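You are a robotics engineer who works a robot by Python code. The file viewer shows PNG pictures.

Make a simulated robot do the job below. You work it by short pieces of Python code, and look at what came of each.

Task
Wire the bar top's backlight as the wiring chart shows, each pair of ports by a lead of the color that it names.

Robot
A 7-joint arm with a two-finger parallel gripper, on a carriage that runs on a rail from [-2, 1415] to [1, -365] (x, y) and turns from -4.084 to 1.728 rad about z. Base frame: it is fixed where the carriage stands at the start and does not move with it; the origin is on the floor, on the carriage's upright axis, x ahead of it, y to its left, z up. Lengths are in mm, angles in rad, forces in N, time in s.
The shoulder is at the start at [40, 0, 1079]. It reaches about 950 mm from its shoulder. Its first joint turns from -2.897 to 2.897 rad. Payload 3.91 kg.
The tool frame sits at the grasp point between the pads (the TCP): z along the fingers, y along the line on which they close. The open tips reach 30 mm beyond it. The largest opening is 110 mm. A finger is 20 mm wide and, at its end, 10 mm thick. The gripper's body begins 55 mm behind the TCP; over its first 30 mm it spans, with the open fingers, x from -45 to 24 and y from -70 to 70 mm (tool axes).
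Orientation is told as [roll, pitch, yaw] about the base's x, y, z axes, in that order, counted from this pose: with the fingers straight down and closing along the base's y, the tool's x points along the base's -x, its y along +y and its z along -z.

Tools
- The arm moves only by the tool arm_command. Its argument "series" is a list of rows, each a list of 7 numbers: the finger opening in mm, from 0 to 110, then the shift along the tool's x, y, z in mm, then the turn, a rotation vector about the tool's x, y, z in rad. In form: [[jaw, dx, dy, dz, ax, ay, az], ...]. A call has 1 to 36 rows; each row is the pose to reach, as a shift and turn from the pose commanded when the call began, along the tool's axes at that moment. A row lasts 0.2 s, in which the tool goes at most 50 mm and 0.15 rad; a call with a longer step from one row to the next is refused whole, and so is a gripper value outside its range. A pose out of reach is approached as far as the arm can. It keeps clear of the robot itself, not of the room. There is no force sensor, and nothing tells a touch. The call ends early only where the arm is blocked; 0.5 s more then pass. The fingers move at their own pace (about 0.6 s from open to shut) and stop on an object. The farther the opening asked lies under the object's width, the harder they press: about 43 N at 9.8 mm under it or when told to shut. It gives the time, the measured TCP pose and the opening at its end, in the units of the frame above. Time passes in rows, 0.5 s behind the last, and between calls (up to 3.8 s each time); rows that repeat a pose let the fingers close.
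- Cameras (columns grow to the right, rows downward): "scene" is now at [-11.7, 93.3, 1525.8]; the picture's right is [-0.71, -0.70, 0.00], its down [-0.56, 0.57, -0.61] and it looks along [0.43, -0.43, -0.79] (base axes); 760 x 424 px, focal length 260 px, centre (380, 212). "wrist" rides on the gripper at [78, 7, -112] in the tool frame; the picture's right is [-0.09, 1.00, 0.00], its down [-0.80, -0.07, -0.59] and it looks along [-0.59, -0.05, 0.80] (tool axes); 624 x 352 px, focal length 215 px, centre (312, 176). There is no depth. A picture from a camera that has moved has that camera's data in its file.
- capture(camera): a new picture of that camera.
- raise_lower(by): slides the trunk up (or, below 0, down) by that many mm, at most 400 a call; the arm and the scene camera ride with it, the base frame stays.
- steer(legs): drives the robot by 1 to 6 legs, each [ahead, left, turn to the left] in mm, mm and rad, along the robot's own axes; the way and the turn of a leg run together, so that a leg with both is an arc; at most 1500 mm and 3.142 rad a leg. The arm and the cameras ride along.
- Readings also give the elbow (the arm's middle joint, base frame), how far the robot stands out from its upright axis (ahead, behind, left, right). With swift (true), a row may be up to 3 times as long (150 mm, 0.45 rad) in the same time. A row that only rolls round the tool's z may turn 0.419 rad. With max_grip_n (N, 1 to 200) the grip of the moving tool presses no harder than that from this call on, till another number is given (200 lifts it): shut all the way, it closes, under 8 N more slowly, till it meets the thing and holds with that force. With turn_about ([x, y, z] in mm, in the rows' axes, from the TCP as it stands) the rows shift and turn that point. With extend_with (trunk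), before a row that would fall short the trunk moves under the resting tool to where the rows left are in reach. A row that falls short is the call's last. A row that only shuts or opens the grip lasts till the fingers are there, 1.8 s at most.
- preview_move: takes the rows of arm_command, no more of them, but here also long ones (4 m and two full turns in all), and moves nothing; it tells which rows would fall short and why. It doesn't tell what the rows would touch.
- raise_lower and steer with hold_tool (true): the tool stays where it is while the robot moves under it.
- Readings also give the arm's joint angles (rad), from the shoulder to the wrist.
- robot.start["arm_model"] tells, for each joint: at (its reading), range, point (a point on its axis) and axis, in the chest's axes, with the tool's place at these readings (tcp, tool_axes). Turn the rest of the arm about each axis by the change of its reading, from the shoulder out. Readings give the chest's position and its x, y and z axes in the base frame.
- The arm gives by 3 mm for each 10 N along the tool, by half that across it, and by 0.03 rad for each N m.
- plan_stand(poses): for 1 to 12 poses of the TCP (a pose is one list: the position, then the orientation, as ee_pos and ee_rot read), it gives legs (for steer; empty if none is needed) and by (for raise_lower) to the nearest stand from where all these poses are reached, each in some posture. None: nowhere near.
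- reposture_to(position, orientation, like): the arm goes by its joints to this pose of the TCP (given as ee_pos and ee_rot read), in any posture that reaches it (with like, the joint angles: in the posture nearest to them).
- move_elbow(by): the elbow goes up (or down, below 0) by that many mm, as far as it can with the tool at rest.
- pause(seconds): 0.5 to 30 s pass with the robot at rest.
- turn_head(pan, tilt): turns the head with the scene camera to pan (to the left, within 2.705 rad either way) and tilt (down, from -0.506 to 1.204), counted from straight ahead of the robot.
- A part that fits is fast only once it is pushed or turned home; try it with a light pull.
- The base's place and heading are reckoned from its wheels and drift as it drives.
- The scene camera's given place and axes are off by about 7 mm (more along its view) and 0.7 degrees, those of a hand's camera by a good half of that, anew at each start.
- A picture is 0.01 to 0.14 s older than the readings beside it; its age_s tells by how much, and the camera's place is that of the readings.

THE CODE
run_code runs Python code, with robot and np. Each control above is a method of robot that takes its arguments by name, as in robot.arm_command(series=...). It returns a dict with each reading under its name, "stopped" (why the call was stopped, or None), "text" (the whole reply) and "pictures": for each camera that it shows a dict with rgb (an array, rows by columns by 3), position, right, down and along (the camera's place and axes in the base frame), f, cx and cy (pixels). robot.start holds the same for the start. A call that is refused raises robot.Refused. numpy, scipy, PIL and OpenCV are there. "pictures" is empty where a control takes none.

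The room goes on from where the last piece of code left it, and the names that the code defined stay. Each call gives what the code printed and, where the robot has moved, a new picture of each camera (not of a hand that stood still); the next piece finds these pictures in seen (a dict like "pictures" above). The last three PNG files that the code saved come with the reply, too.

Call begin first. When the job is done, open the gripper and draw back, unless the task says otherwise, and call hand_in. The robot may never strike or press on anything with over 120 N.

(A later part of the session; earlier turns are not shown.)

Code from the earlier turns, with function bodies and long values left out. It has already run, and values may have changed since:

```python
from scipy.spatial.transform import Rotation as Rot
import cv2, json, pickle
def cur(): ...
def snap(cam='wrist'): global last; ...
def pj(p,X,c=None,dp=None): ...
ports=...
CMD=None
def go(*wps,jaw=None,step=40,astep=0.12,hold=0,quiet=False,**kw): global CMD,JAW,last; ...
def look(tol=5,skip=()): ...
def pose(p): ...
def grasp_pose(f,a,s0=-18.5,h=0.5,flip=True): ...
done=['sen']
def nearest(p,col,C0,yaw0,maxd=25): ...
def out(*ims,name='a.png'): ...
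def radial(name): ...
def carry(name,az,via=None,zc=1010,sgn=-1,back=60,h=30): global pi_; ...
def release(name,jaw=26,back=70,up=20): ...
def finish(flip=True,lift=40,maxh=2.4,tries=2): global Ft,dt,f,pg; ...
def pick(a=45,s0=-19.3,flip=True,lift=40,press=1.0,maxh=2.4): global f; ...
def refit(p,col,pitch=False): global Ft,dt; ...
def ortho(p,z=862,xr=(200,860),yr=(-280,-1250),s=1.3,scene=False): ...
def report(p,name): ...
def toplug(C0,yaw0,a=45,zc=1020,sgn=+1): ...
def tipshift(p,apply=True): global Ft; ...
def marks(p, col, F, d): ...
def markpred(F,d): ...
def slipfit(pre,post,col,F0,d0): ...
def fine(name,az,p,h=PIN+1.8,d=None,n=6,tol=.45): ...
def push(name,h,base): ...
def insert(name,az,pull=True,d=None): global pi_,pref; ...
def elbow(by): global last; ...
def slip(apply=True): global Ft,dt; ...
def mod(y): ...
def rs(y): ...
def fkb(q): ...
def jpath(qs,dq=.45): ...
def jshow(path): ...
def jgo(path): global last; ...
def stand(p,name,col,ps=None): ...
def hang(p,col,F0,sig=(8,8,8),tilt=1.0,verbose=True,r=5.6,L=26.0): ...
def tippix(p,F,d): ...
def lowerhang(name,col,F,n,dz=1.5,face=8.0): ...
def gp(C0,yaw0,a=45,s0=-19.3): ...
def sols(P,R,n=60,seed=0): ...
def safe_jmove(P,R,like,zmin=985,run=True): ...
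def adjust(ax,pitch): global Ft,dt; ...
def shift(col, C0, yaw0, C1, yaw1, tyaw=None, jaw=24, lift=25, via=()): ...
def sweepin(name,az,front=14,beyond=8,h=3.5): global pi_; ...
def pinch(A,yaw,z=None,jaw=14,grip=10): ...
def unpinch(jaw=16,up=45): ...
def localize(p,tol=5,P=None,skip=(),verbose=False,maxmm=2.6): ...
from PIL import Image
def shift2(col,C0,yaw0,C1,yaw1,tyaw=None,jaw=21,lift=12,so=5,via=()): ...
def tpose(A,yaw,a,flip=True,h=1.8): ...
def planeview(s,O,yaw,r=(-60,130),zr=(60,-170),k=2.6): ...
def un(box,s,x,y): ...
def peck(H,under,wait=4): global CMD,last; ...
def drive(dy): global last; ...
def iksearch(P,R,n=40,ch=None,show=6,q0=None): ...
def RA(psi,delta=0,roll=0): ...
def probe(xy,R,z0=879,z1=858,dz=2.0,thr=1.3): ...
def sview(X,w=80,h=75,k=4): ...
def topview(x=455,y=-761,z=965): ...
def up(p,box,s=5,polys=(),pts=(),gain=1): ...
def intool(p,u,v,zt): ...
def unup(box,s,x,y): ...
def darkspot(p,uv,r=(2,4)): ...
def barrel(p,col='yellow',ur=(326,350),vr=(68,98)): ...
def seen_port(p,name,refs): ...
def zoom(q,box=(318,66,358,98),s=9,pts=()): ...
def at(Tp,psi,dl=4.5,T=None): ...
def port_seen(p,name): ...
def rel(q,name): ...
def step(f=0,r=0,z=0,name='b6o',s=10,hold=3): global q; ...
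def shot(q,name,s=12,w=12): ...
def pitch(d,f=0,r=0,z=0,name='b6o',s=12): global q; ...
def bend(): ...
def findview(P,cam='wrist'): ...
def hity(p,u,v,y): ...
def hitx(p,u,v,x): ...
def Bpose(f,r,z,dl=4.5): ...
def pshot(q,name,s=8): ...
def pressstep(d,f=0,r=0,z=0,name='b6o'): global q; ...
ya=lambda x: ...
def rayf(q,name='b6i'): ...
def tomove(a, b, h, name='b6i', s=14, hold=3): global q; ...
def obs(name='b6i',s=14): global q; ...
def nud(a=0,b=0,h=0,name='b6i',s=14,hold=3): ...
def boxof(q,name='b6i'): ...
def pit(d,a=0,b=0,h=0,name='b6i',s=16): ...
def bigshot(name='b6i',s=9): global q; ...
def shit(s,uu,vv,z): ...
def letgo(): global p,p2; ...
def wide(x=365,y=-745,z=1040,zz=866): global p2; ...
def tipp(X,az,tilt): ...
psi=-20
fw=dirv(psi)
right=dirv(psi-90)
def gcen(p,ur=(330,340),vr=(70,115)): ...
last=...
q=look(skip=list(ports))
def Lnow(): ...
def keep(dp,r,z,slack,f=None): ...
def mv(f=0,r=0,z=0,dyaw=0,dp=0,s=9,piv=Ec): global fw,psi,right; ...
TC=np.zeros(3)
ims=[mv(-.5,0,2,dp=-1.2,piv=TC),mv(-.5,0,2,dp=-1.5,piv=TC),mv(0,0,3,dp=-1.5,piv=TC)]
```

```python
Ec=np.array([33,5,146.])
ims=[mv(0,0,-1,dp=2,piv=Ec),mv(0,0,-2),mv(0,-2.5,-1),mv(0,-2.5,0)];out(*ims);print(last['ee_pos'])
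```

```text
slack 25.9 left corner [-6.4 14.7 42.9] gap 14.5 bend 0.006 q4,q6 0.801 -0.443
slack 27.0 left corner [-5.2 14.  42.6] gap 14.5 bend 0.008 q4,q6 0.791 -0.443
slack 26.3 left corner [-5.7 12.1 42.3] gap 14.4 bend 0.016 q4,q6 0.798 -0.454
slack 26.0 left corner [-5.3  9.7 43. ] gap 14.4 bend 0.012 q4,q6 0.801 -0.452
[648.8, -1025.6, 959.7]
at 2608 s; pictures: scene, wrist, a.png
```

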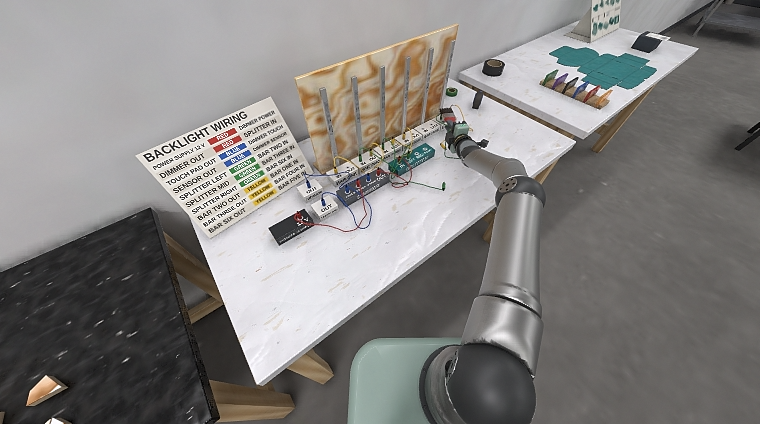

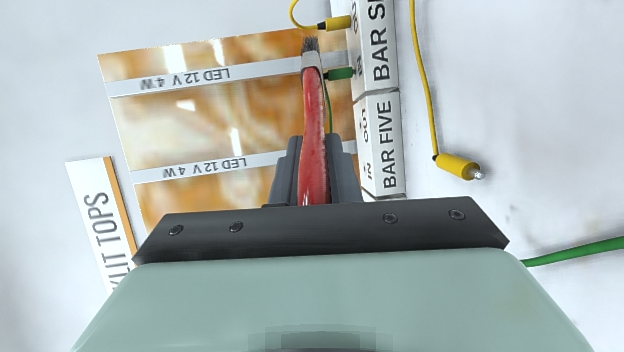

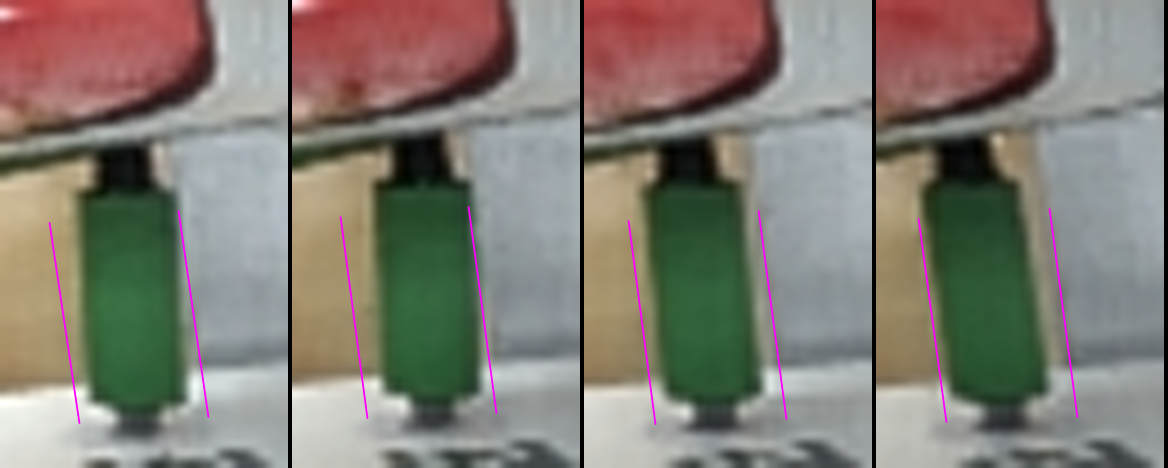

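```python
def quick(dp,dz,f=1.5,r=-1.5):
    global q
    P0,R0_=CMD[0].copy(),CMD[1].copy()
    go((P0+fw*f+right*r+[0,0,-dz],Rot.from_rotvec(-right*np.radians(dp)).as_matrix()@R0_),step=4,astep=.025,quiet=True)
    p1=snap();b=bend();g=last['finger_gap'];c1=CMD
    go((P0+[0,0,3],R0_),step=6,astep=.04,hold=1,quiet=True)
    print('peak bend',round(b,3),'gap',g,p1['ee_pos'])
    p1['nloc']=0;X=port_seen(p1,'b6i');u,v=pj(p1,X).astype(int)
    return up(p1,(u-46,v-16,u+6,v+16),9),bigshot()
out(*quick(5,13));out(up(q,(280,20,360,210),5),name='b.png')
```

```text
peak bend 0.044 gap 15.3 [  649.4 -1026.1   951.2]
at 2613 s; pictures: scene, wrist, a.png, b.png
```

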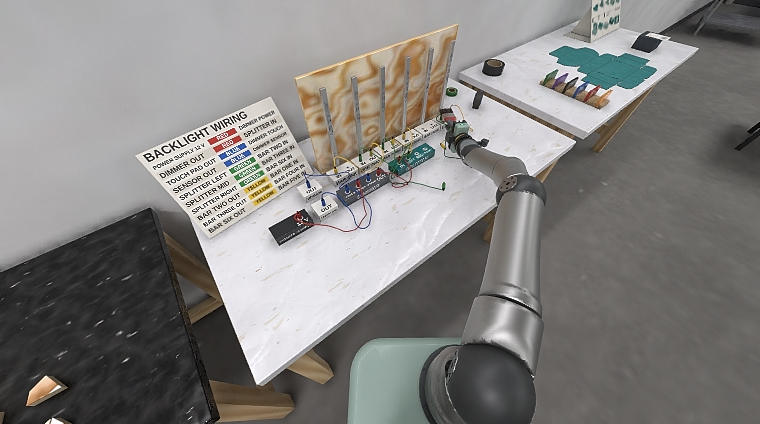

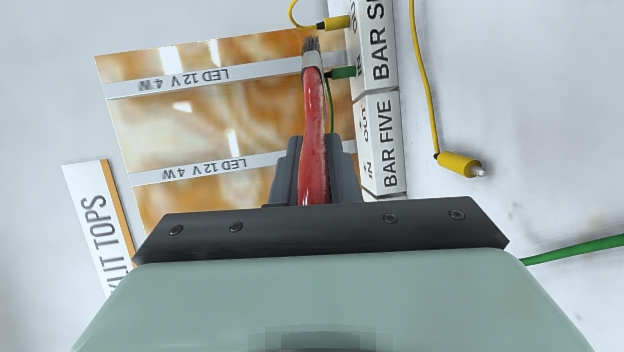

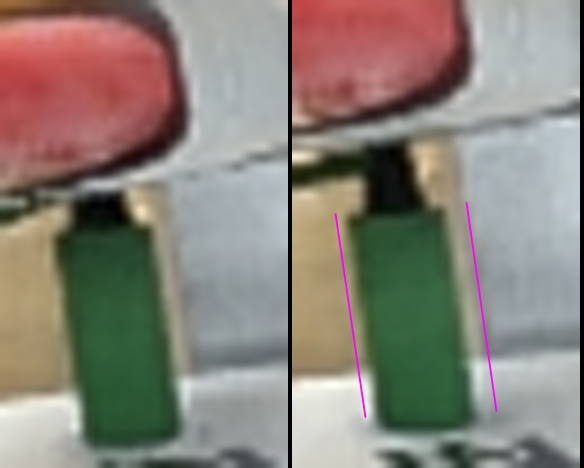

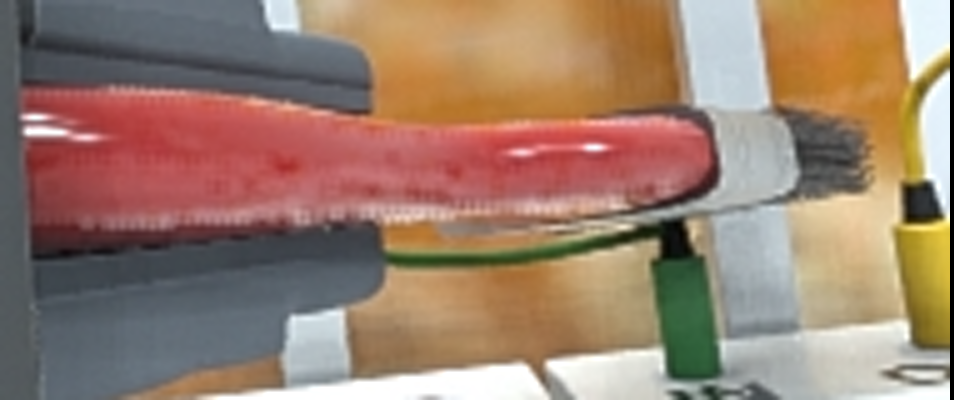

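```python
go((CMD[0]+[0,0,-6],CMD[1]),step=3,hold=1,quiet=True)
out(*quick(5,13,r=0))
go((CMD[0]+[0,0,10],CMD[1]),step=3,hold=1,quiet=True);LIM=[12,.1]
q=look(skip=list(ports));out(up(q,(280,20,375,210),5),sview(cur()[0]+CMD[1][:,2]*60,34,34,8),name='b.png')
```

```text
peak bend 0.045 gap 15.7 [  649.3 -1026.2   951.2]
at 2619 s; pictures: scene, wrist, a.png, b.png
```

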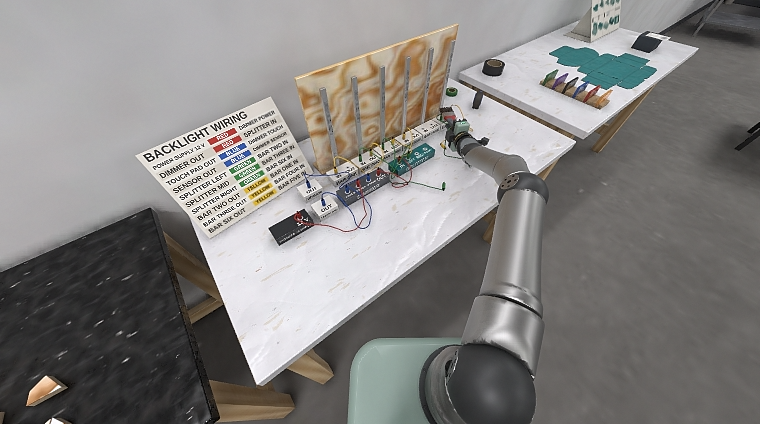

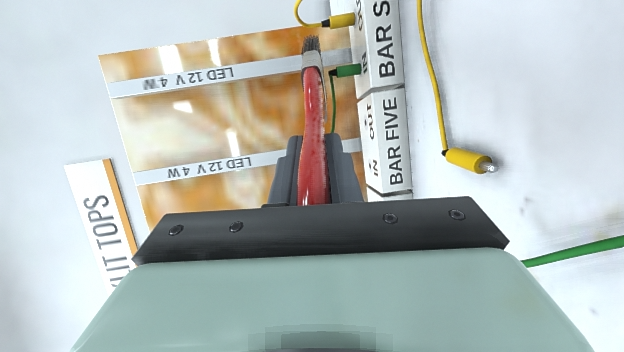

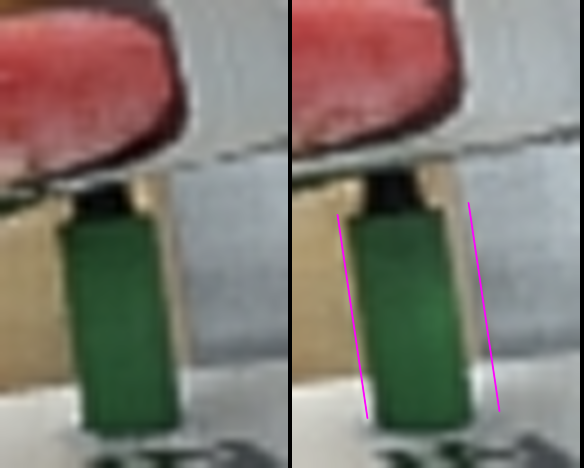

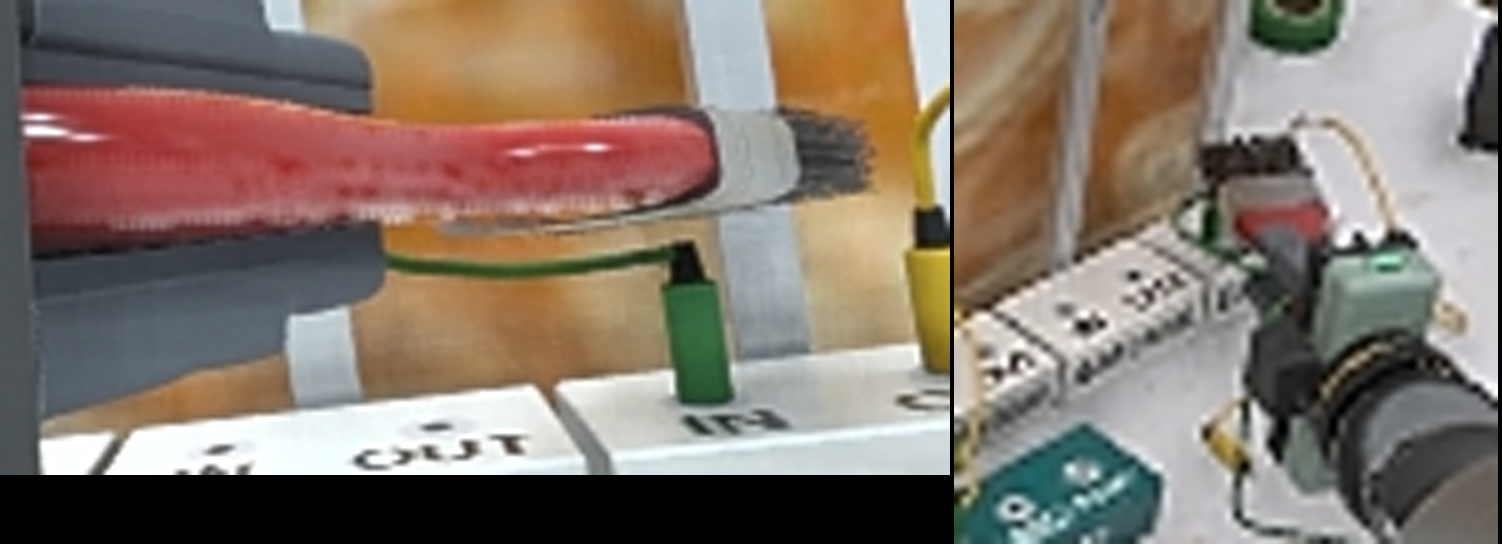

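```python
done.append('b6i');ims=[];sv=[]
for f_,r_ in ((-14,0),(-12,2),(-8,4)):
    go((CMD[0]+fw*f_+right*r_,CMD[1]),step=3,hold=2,quiet=True);q=snap();print((cur()[0]-CMD[0]).round(1),last['finger_gap']);ims.append(up(q,(285,20,375,210),3));sv.append(sview(cur()[0]+CMD[1][:,2]*50,30,30,8))
Image.fromarray(np.vstack(ims)).save('a.png');out(*sv,name='b.png')
```

```text
[ 0.2  0.8 -0.4] 14.4
[ 1.   2.  -2.8] 14.4
[ 0.9  0.1 -1.7] 14.4
at 2626 s; pictures: scene, wrist, a.png, b.png
```

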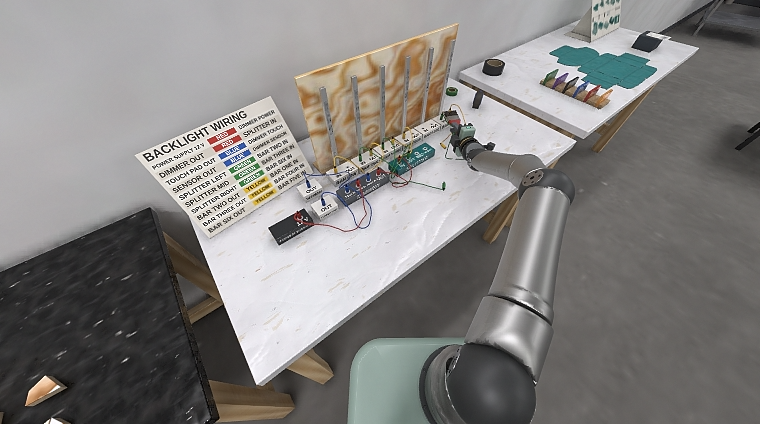

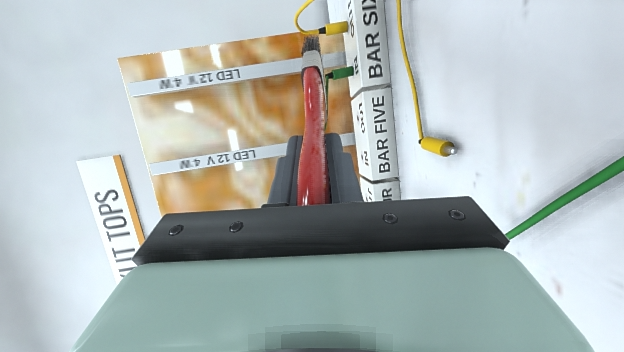

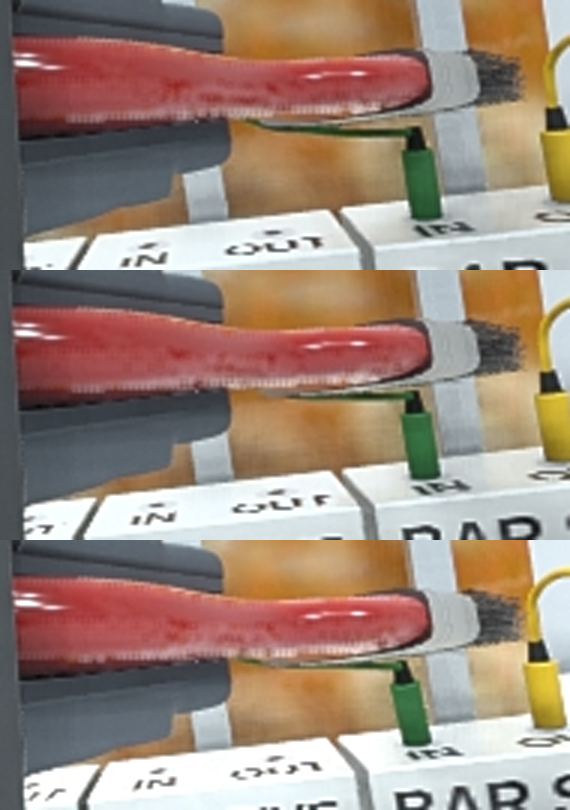

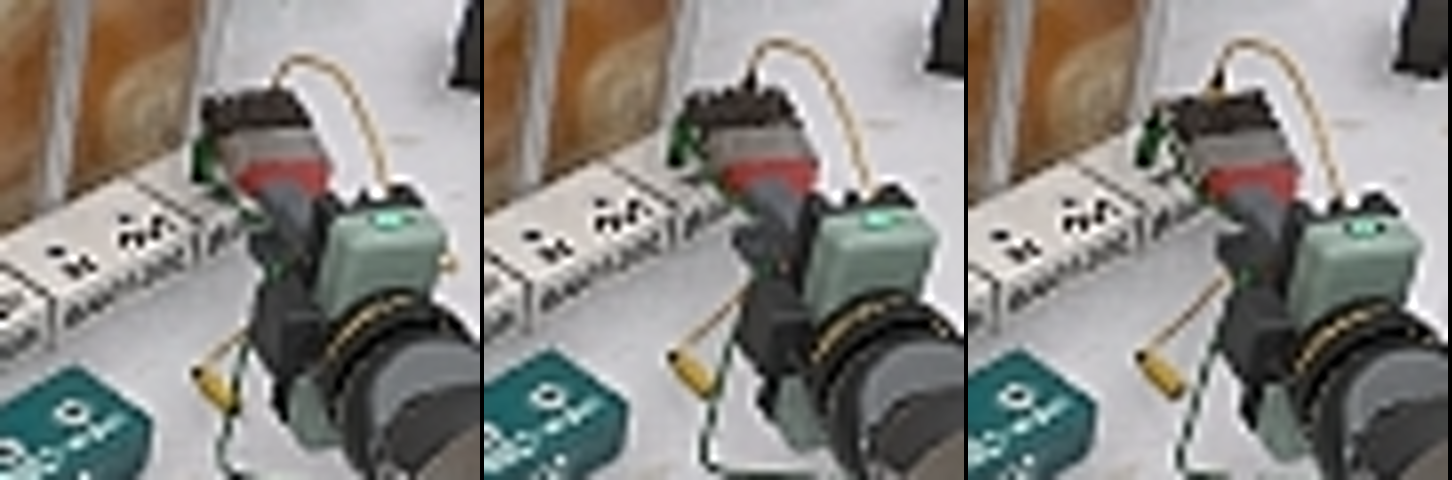

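```python
ims=[]
for k in range(6):
    go((CMD[0]-fw*3+right*1,CMD[1]),step=3,hold=2,quiet=True);q=snap();e=cur()[0]-CMD[0];print(round(e@fw,1),round(e@right,1),round(e[2],1),round(bend(),3),last['finger_gap'])
    if k%2: ims.append(up(q,(285,20,375,210),4))
    if e@fw>2.4: ims.append(up(q,(285,20,375,210),4));break
Image.fromarray(np.vstack(ims)).save('a.png');out(sview(cur()[0]+CMD[1][:,2]*50,30,30,10),name='b.png')
```

```text
1.0 -1.9 -1.2 -0.003 14.4
2.4 -0.5 -2.1 -0.005 14.4
2.4 -1.8 0.3 -0.005 14.4
4.4 -1.8 -0.9 -0.005 14.4
at 2635 s; pictures: scene, wrist, a.png, b.png
```

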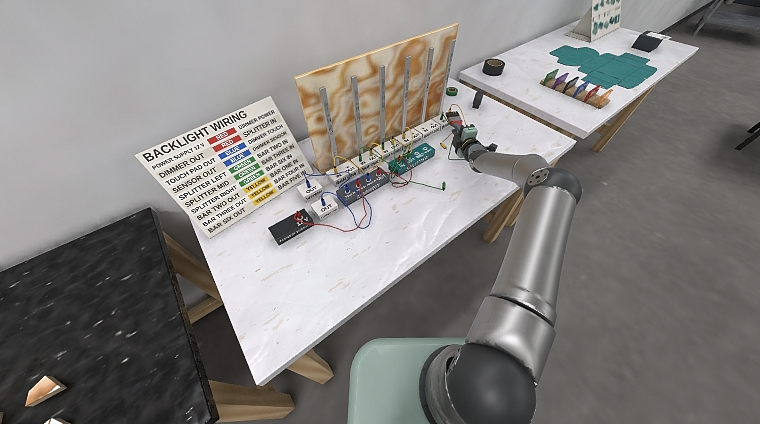

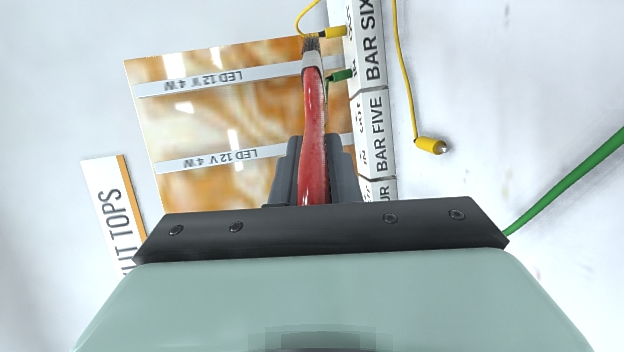

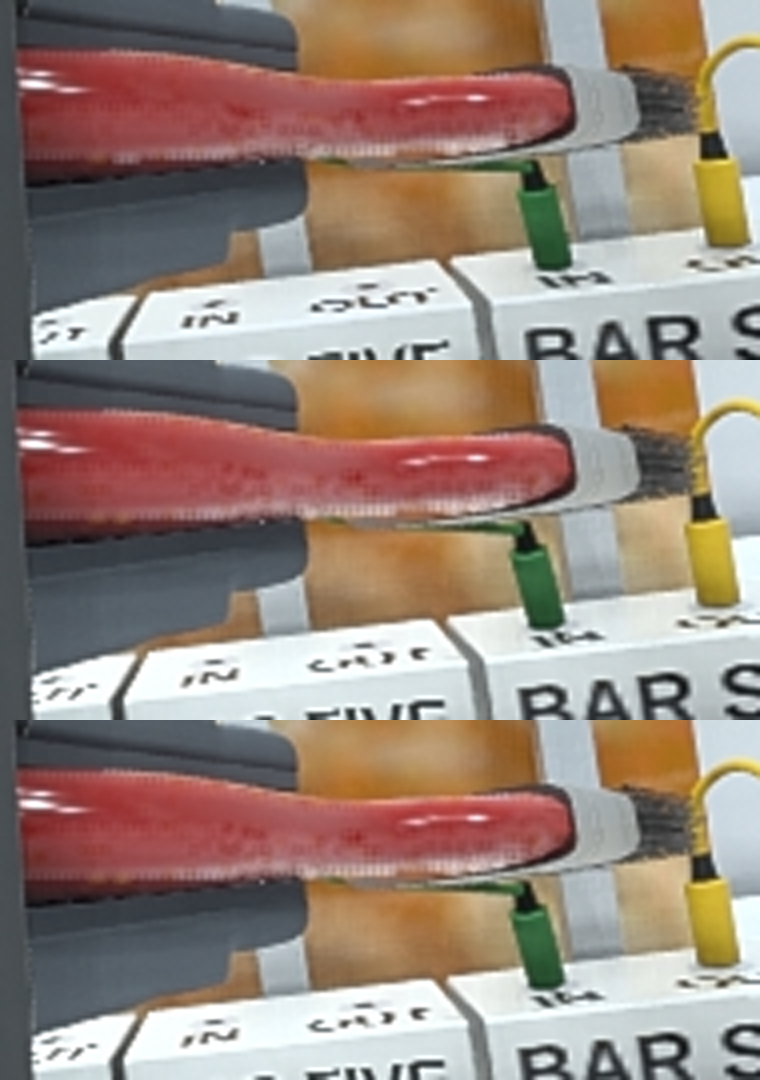

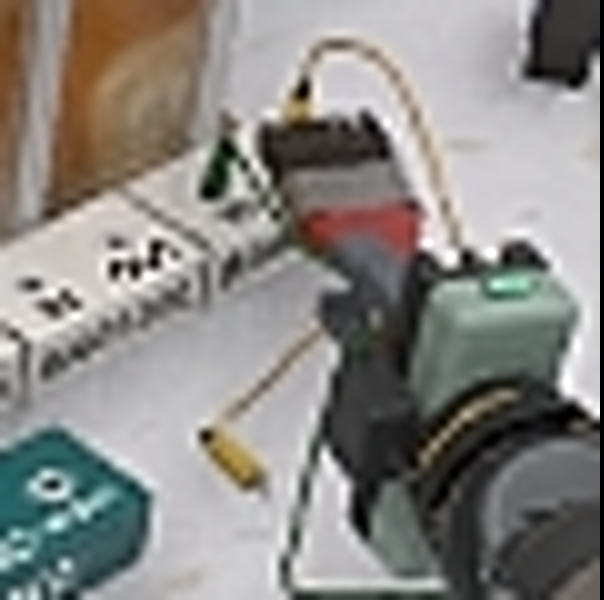

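```python
go((CMD[0]+fw*12-right*2,CMD[1]),step=4,hold=2,quiet=True);q=look(skip=list(ports));Pm,Rm=pose(q);print(Pm,psi,np.degrees(np.arcsin(-Rm[2,2])))
for z in (155,160,165): c=intool(q,311,36,z);print(c.round(1),round(np.hypot(c[0],c[2]+5),1),(Pm+Rm@c).round(0))
out(up(q,(285,10,375,210),6))
```

```text
[  614.60120825 -1017.468148     967.73025677] -26.5 6.116027638811788
[ 61.5   1.6 155. ] 171.4 [  725. -1141.   948.]
[ 61.2   1.5 160. ] 176.0 [  729. -1143.   947.]
[ 60.9   1.4 165. ] 180.6 [  734. -1145.   947.]
at 2638 s; pictures: scene, wrist, a.png
```

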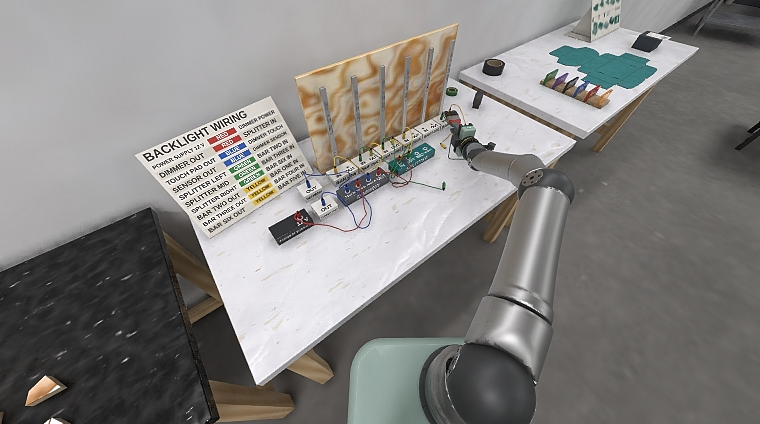

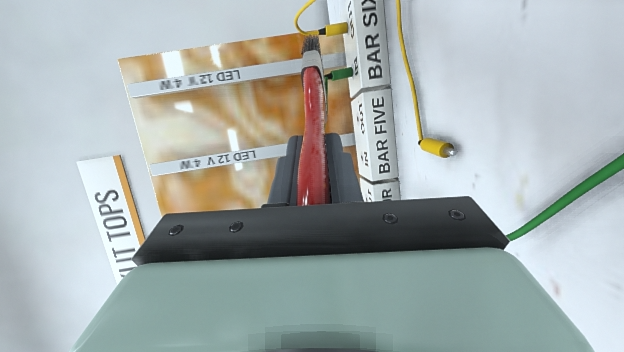

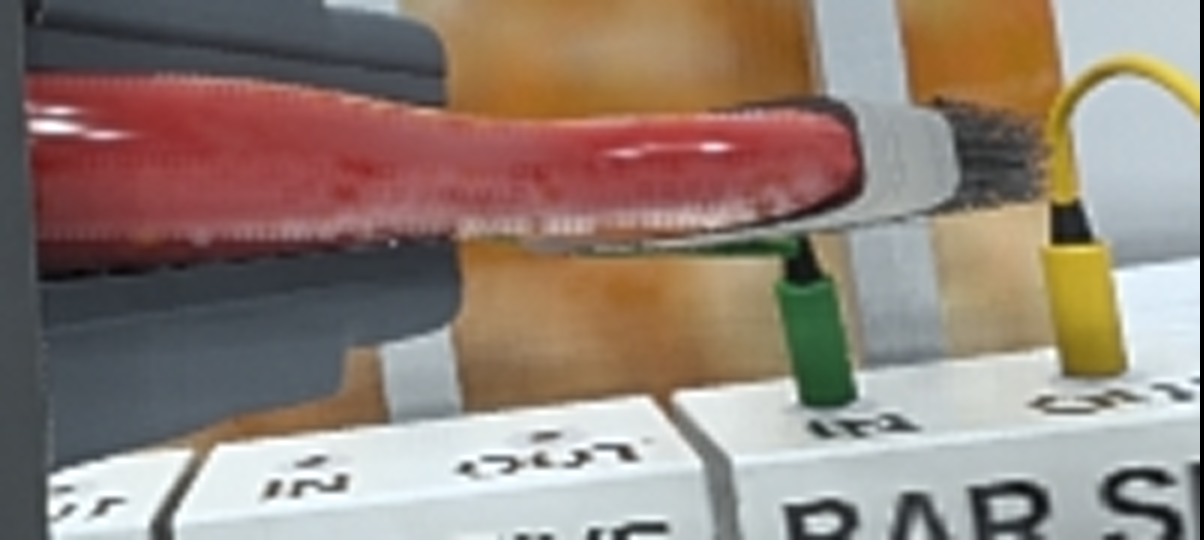

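```python
go((CMD[0]+[0,0,-20]-fw*3,RA(psi,3.5)),step=4,astep=.015,hold=1,quiet=True);ims=[up(snap(),(285,20,375,210),3)]
go(CMD,jaw=17.7,hold=3);ims.append(up(snap(),(285,20,375,210),3))
go((CMD[0]-fw*16+right*10,CMD[1]),step=3,hold=2);ims.append(up(snap(),(285,20,375,210),3))
Image.fromarray(np.vstack(ims)).save('a.png');out(sview(cur()[0]+CMD[1][:,2]*50,30,30,10),name='b.png')
```

```text
pos [611.0, -1015.4, 947.4] err [ 0.1  1.5 -1.5] [-0.001  0.002  0.001] gap 17.5 q [ 0.58  1.43  0.64  1.02 -0.97 -0.58 -1.46]
pos [592.9, -1016.5, 949.5] err [0.8 2.2 0.6] [-0.001  0.002  0.001] gap 17.5 q [ 0.62  1.4   0.66  1.08 -0.98 -0.59 -1.48]
at 2642 s; pictures: scene, wrist, a.png, b.png
```

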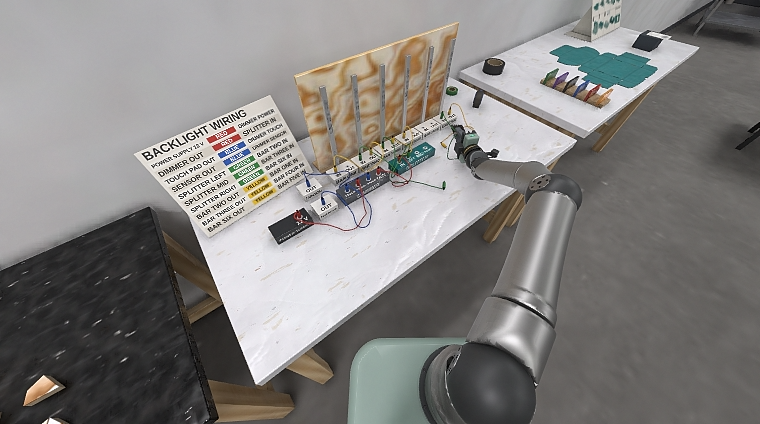

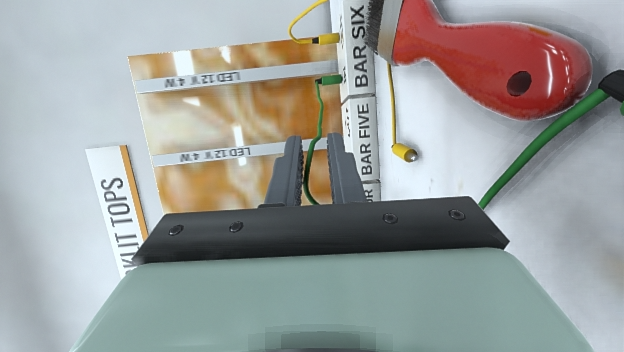

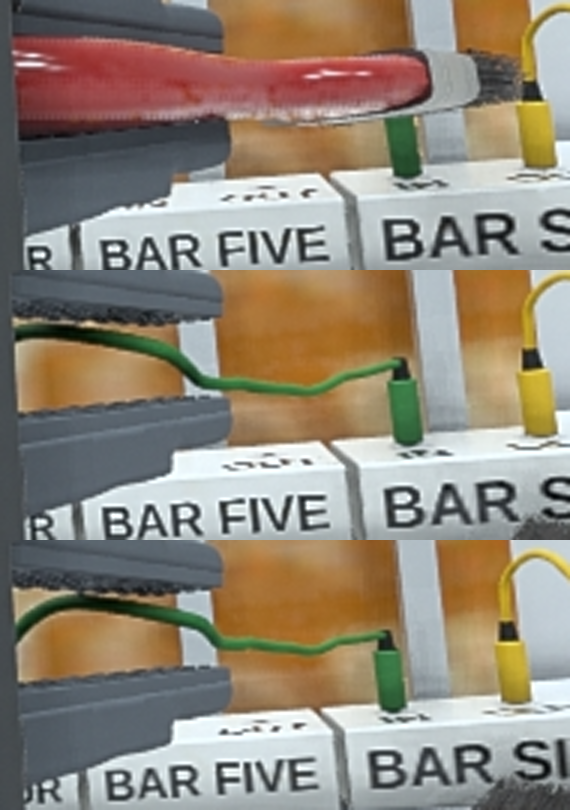

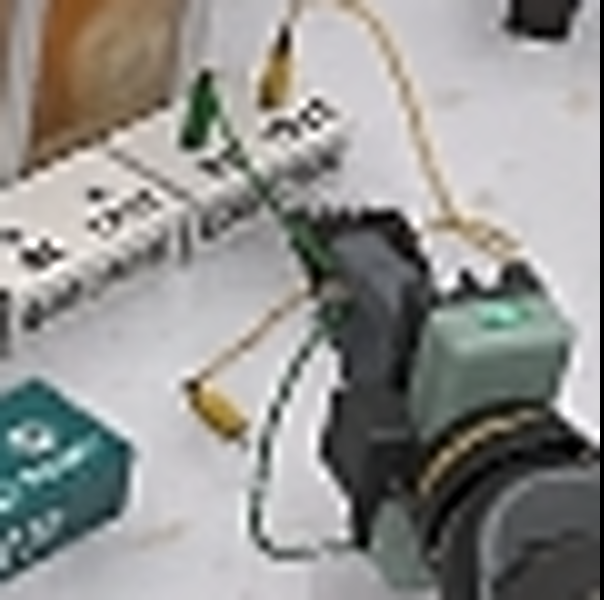

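```python
import inspect
p=snap(); s=snap('scene')
print(cur(), last['finger_gap'])
from PIL import Image
Image.fromarray(cv2.resize(p['rgb'],None,fx=2,fy=2,interpolation=cv2.INTER_CUBIC)).save('a.png')
Image.fromarray(sview(np.array([620,-1060,870.]),70,60,7)).save('b.png')
```

```text
(*wps, jaw=None, step=40, astep=0.12, hold=0, quiet=False, **kw)
(array([  592.9, -1016.5,   949.5]), array([[-0.4455561 , -0.05707105,  0.89343307],
       [-0.89525179,  0.02617398, -0.44479114],
       [ 0.002     , -0.99802696, -0.06275494]])) 17.5
at 2642 s; pictures: a.png, b.png
```

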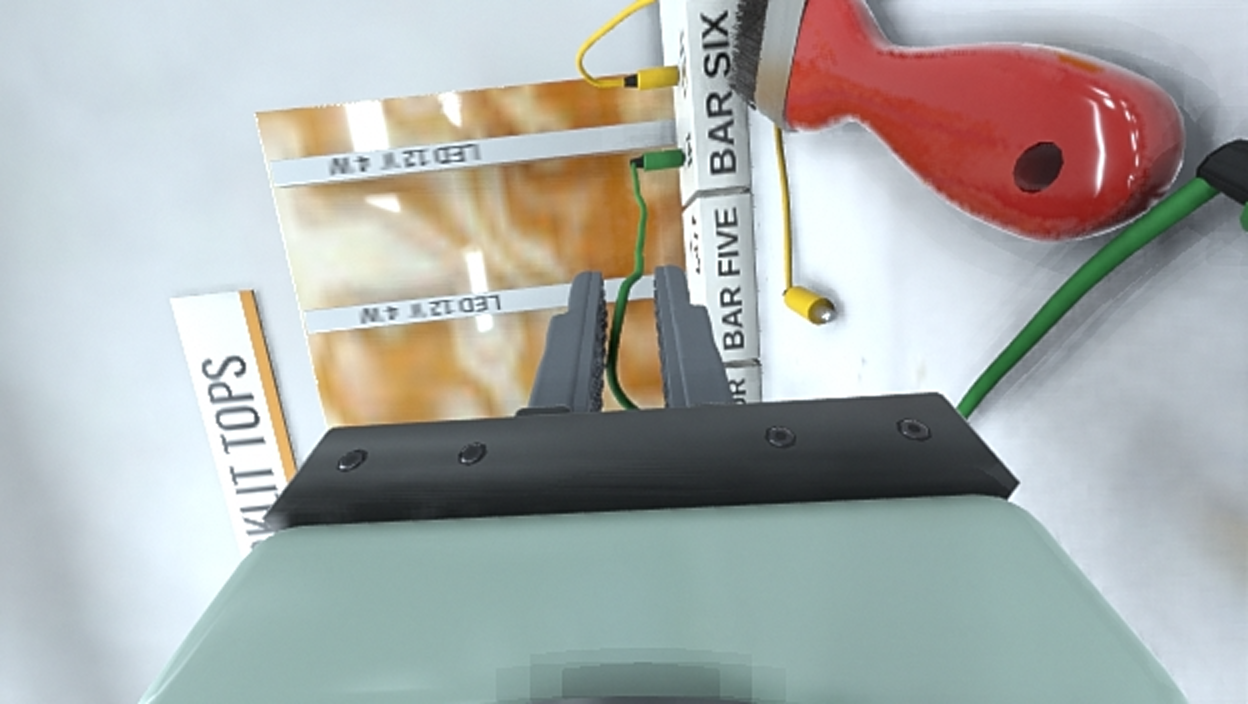

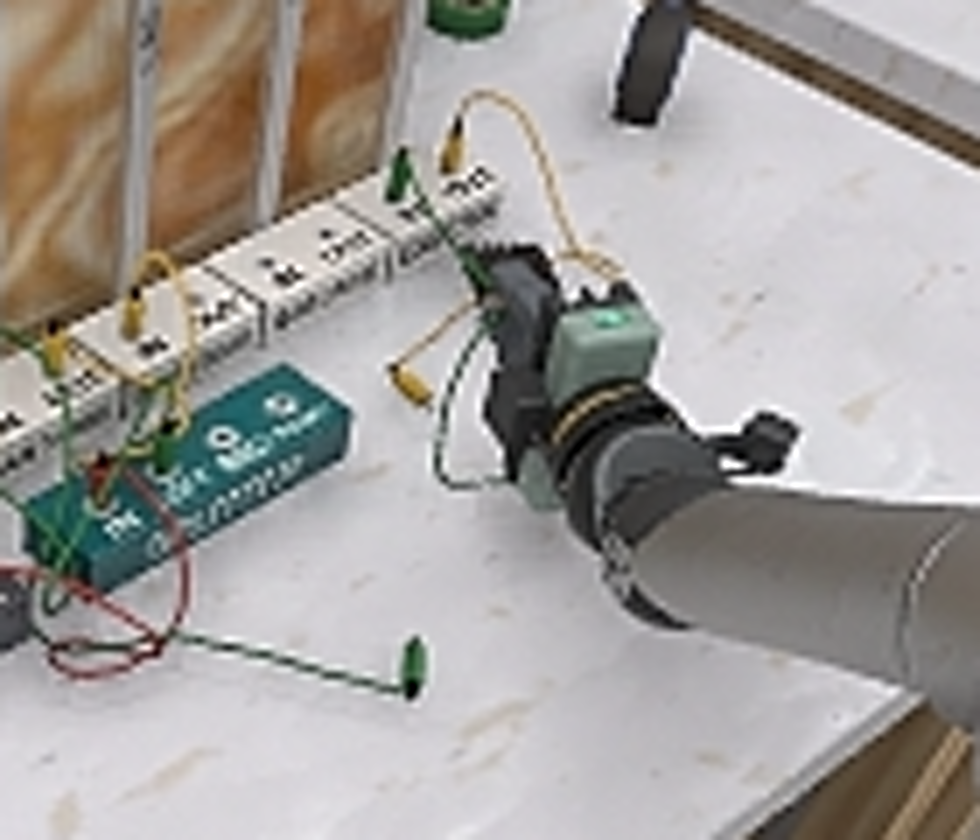

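```python
P,R=CMD
go(CMD,jaw=34,hold=1,quiet=True)
go((P+R[:,0]*20-R[:,2]*25+[0,0,3],R),(P+R[:,0]*35-R[:,2]*60+[0,0,8],R),step=10,hold=2)
p=snap()
Image.fromarray(cv2.resize(p['rgb'],None,fx=2,fy=2,interpolation=cv2.INTER_CUBIC)).save('a.png')
Image.fromarray(sview(np.array([620,-1060,870.]),70,60,7)).save('b.png')
```

```text
pos [522.2, -1022.5, 960.6] err [-0.7  0.8 -0. ] [-0.001  0.002  0.001] gap 34.5 q [ 0.76  1.31  0.63  1.28 -1.01 -0.68 -1.48]
at 2645 s; pictures: scene, wrist, a.png, b.png
```

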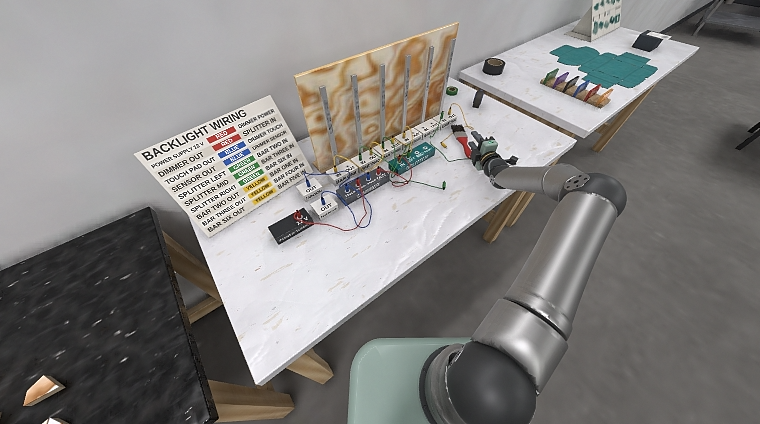

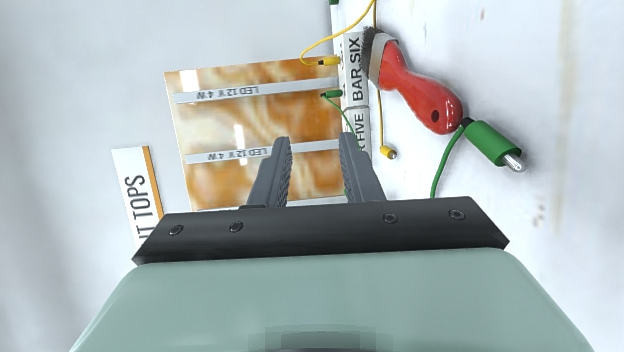

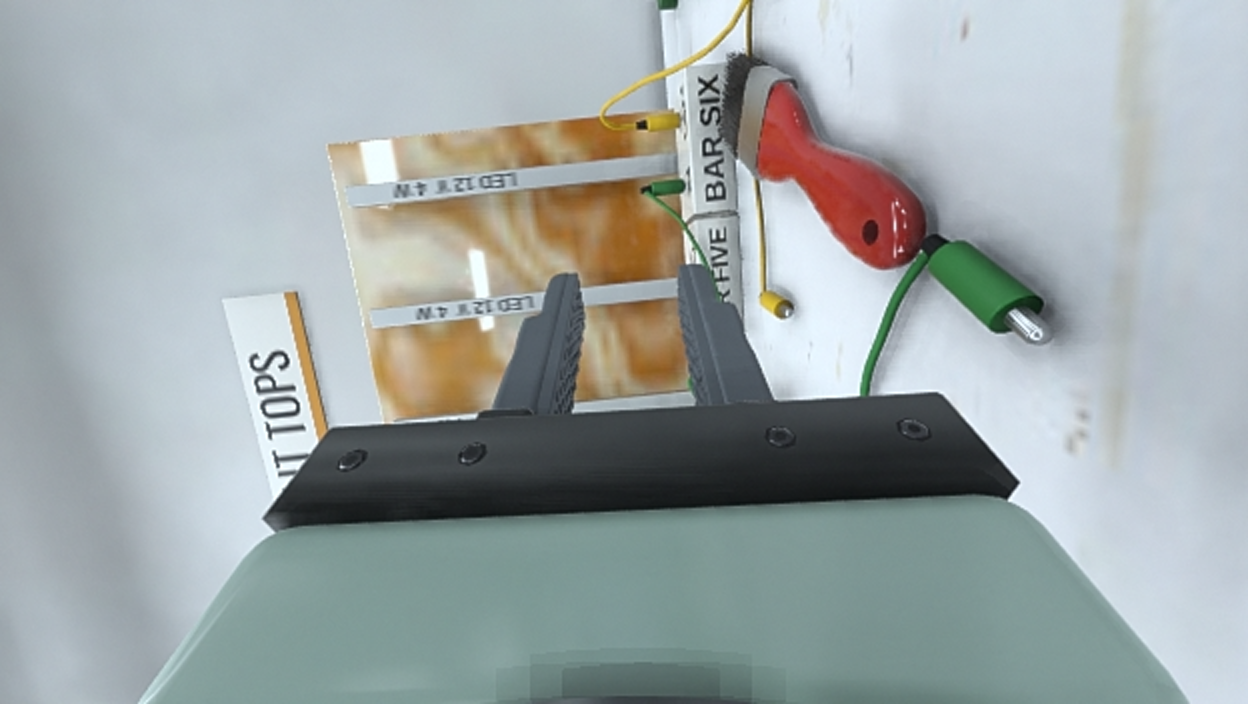

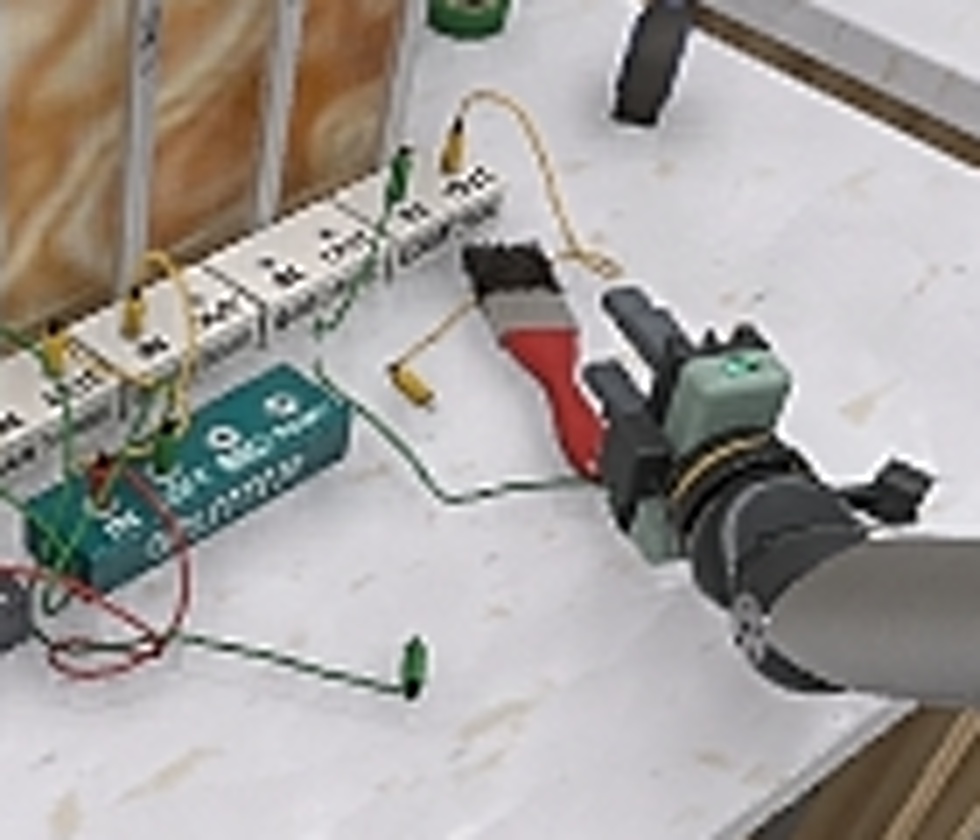

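```python
P,R=CMD
go((P+[-20,0,70],R),step=20,hold=1)
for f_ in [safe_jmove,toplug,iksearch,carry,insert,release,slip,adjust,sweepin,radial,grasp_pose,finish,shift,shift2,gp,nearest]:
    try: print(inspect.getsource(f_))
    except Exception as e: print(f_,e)
```

```text
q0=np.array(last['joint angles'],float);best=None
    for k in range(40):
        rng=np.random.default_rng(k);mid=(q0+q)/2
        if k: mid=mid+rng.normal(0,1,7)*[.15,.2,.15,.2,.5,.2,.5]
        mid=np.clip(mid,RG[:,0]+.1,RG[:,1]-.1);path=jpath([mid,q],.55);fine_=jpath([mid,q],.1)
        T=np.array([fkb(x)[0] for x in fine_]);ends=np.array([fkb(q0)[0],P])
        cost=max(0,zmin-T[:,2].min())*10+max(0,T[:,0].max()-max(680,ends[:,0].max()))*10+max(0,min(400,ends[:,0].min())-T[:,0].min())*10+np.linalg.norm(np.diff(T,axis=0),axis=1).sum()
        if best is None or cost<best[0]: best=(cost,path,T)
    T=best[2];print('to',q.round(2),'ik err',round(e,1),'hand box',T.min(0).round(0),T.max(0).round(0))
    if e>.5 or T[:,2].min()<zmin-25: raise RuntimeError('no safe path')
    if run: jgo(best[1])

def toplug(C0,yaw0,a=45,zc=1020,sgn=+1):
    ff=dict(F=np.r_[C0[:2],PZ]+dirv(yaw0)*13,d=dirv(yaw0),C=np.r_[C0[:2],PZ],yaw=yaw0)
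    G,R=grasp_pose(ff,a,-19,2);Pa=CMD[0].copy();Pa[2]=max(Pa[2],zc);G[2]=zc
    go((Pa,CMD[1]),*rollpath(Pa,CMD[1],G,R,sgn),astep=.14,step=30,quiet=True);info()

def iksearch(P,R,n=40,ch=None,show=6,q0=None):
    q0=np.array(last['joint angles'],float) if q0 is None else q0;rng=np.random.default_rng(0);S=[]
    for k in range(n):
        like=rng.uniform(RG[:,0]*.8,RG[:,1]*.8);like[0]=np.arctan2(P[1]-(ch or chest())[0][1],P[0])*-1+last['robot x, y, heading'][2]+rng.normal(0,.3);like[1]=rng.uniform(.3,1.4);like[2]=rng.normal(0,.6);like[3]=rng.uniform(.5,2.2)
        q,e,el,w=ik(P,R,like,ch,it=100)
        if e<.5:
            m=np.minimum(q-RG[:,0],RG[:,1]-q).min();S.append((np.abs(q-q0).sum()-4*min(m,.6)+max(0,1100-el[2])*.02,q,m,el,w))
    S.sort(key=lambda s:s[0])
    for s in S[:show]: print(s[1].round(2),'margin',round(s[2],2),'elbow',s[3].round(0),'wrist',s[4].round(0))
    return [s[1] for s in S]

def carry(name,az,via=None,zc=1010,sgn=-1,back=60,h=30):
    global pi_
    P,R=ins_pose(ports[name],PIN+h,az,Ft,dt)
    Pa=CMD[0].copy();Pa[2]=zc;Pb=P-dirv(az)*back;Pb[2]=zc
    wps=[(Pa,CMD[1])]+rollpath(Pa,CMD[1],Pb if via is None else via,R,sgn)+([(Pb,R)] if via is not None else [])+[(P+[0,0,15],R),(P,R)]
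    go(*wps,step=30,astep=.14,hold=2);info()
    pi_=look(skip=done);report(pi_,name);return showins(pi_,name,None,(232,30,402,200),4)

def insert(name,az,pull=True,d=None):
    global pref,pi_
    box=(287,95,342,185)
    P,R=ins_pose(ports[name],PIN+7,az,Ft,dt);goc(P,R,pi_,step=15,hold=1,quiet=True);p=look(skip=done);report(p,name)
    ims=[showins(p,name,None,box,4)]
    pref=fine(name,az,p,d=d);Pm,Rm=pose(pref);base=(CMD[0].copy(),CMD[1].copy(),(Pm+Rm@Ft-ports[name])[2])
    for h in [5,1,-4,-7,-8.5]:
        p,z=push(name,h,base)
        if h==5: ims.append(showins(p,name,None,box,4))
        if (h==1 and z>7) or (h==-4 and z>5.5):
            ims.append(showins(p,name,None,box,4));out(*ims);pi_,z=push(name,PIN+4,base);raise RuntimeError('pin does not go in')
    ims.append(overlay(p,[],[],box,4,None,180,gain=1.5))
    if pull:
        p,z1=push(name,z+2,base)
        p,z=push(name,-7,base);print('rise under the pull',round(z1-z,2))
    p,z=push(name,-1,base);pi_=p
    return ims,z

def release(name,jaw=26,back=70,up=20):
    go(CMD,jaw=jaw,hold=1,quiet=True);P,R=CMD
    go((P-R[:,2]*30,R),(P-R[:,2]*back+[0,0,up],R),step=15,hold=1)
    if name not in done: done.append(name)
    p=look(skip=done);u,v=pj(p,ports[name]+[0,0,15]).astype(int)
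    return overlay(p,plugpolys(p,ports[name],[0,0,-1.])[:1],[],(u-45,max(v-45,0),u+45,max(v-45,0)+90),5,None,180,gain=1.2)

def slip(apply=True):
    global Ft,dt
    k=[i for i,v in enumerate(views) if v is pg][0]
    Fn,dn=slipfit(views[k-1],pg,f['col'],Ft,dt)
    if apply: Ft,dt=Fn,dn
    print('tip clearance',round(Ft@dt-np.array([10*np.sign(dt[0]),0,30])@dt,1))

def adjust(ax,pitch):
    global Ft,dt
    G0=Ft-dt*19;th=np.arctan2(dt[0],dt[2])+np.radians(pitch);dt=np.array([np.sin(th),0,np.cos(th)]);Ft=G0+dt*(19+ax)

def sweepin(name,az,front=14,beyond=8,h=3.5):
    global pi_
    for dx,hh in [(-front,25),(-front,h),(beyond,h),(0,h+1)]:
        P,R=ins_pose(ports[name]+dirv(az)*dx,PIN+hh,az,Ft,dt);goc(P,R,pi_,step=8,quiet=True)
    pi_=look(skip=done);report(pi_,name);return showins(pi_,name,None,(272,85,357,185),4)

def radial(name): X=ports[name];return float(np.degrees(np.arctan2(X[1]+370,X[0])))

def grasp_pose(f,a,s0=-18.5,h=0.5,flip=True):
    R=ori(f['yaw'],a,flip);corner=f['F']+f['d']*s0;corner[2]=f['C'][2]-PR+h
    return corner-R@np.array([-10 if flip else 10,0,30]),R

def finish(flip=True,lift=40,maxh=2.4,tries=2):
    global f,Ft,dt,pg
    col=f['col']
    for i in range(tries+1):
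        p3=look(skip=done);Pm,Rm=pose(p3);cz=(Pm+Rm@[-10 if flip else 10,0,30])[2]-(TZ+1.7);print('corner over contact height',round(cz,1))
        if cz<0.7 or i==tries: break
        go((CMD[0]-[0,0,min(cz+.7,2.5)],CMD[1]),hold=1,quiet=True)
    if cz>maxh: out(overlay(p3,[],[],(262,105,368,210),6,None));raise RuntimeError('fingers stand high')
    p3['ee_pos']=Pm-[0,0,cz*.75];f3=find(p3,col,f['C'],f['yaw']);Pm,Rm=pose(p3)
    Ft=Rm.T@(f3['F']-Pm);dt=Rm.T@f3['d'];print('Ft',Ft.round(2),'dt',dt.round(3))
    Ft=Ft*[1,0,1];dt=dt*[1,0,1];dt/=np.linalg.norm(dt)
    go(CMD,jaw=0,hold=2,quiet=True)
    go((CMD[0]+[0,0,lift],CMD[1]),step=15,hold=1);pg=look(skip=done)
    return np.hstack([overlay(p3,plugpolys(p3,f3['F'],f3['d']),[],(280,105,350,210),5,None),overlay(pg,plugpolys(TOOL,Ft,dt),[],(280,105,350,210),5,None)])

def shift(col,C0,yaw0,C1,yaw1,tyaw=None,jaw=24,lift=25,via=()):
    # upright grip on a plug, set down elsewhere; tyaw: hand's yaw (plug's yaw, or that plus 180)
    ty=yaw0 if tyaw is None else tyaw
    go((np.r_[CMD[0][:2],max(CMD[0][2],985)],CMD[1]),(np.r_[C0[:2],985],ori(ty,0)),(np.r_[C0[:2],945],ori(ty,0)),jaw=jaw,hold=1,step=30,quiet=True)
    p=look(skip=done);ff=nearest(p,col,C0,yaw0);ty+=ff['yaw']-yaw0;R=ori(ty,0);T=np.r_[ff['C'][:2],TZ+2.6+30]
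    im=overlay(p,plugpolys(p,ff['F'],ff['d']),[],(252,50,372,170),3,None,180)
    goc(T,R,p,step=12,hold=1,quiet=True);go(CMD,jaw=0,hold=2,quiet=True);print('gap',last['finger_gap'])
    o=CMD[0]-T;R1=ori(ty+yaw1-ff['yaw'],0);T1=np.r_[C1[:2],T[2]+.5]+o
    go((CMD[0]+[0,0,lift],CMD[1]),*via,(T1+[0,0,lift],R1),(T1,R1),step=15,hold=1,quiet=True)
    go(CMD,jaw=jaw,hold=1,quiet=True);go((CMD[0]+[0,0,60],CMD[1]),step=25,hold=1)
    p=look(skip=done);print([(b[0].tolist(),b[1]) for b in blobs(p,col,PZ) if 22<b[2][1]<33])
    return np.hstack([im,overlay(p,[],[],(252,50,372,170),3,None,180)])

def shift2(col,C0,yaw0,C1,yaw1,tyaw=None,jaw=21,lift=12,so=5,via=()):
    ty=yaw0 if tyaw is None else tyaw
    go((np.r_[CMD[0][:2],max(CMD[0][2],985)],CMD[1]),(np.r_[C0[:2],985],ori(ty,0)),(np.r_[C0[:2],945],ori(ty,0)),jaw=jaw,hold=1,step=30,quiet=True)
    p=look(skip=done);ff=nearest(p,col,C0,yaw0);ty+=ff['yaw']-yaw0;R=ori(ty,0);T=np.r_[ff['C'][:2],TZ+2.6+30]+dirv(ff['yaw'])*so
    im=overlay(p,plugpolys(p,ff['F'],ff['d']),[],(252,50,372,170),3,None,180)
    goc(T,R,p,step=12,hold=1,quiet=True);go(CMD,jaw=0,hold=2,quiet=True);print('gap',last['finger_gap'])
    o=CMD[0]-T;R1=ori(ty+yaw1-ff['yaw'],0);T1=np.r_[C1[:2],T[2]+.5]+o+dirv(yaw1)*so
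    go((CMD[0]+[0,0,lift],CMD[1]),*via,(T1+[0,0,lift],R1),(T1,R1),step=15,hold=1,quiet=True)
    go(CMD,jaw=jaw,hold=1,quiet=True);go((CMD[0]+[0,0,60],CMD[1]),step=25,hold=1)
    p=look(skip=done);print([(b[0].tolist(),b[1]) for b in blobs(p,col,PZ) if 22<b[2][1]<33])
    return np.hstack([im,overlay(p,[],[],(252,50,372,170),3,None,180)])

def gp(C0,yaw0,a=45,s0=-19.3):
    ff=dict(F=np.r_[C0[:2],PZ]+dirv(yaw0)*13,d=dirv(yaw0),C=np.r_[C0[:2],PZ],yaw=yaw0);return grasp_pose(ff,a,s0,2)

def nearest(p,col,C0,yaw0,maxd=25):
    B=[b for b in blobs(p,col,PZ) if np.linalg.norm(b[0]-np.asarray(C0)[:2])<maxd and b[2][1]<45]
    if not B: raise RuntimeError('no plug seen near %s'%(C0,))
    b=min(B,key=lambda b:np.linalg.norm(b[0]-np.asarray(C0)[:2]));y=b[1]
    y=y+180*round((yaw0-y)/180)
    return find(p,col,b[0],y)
at 2646 s; pictures: scene, wrist
```

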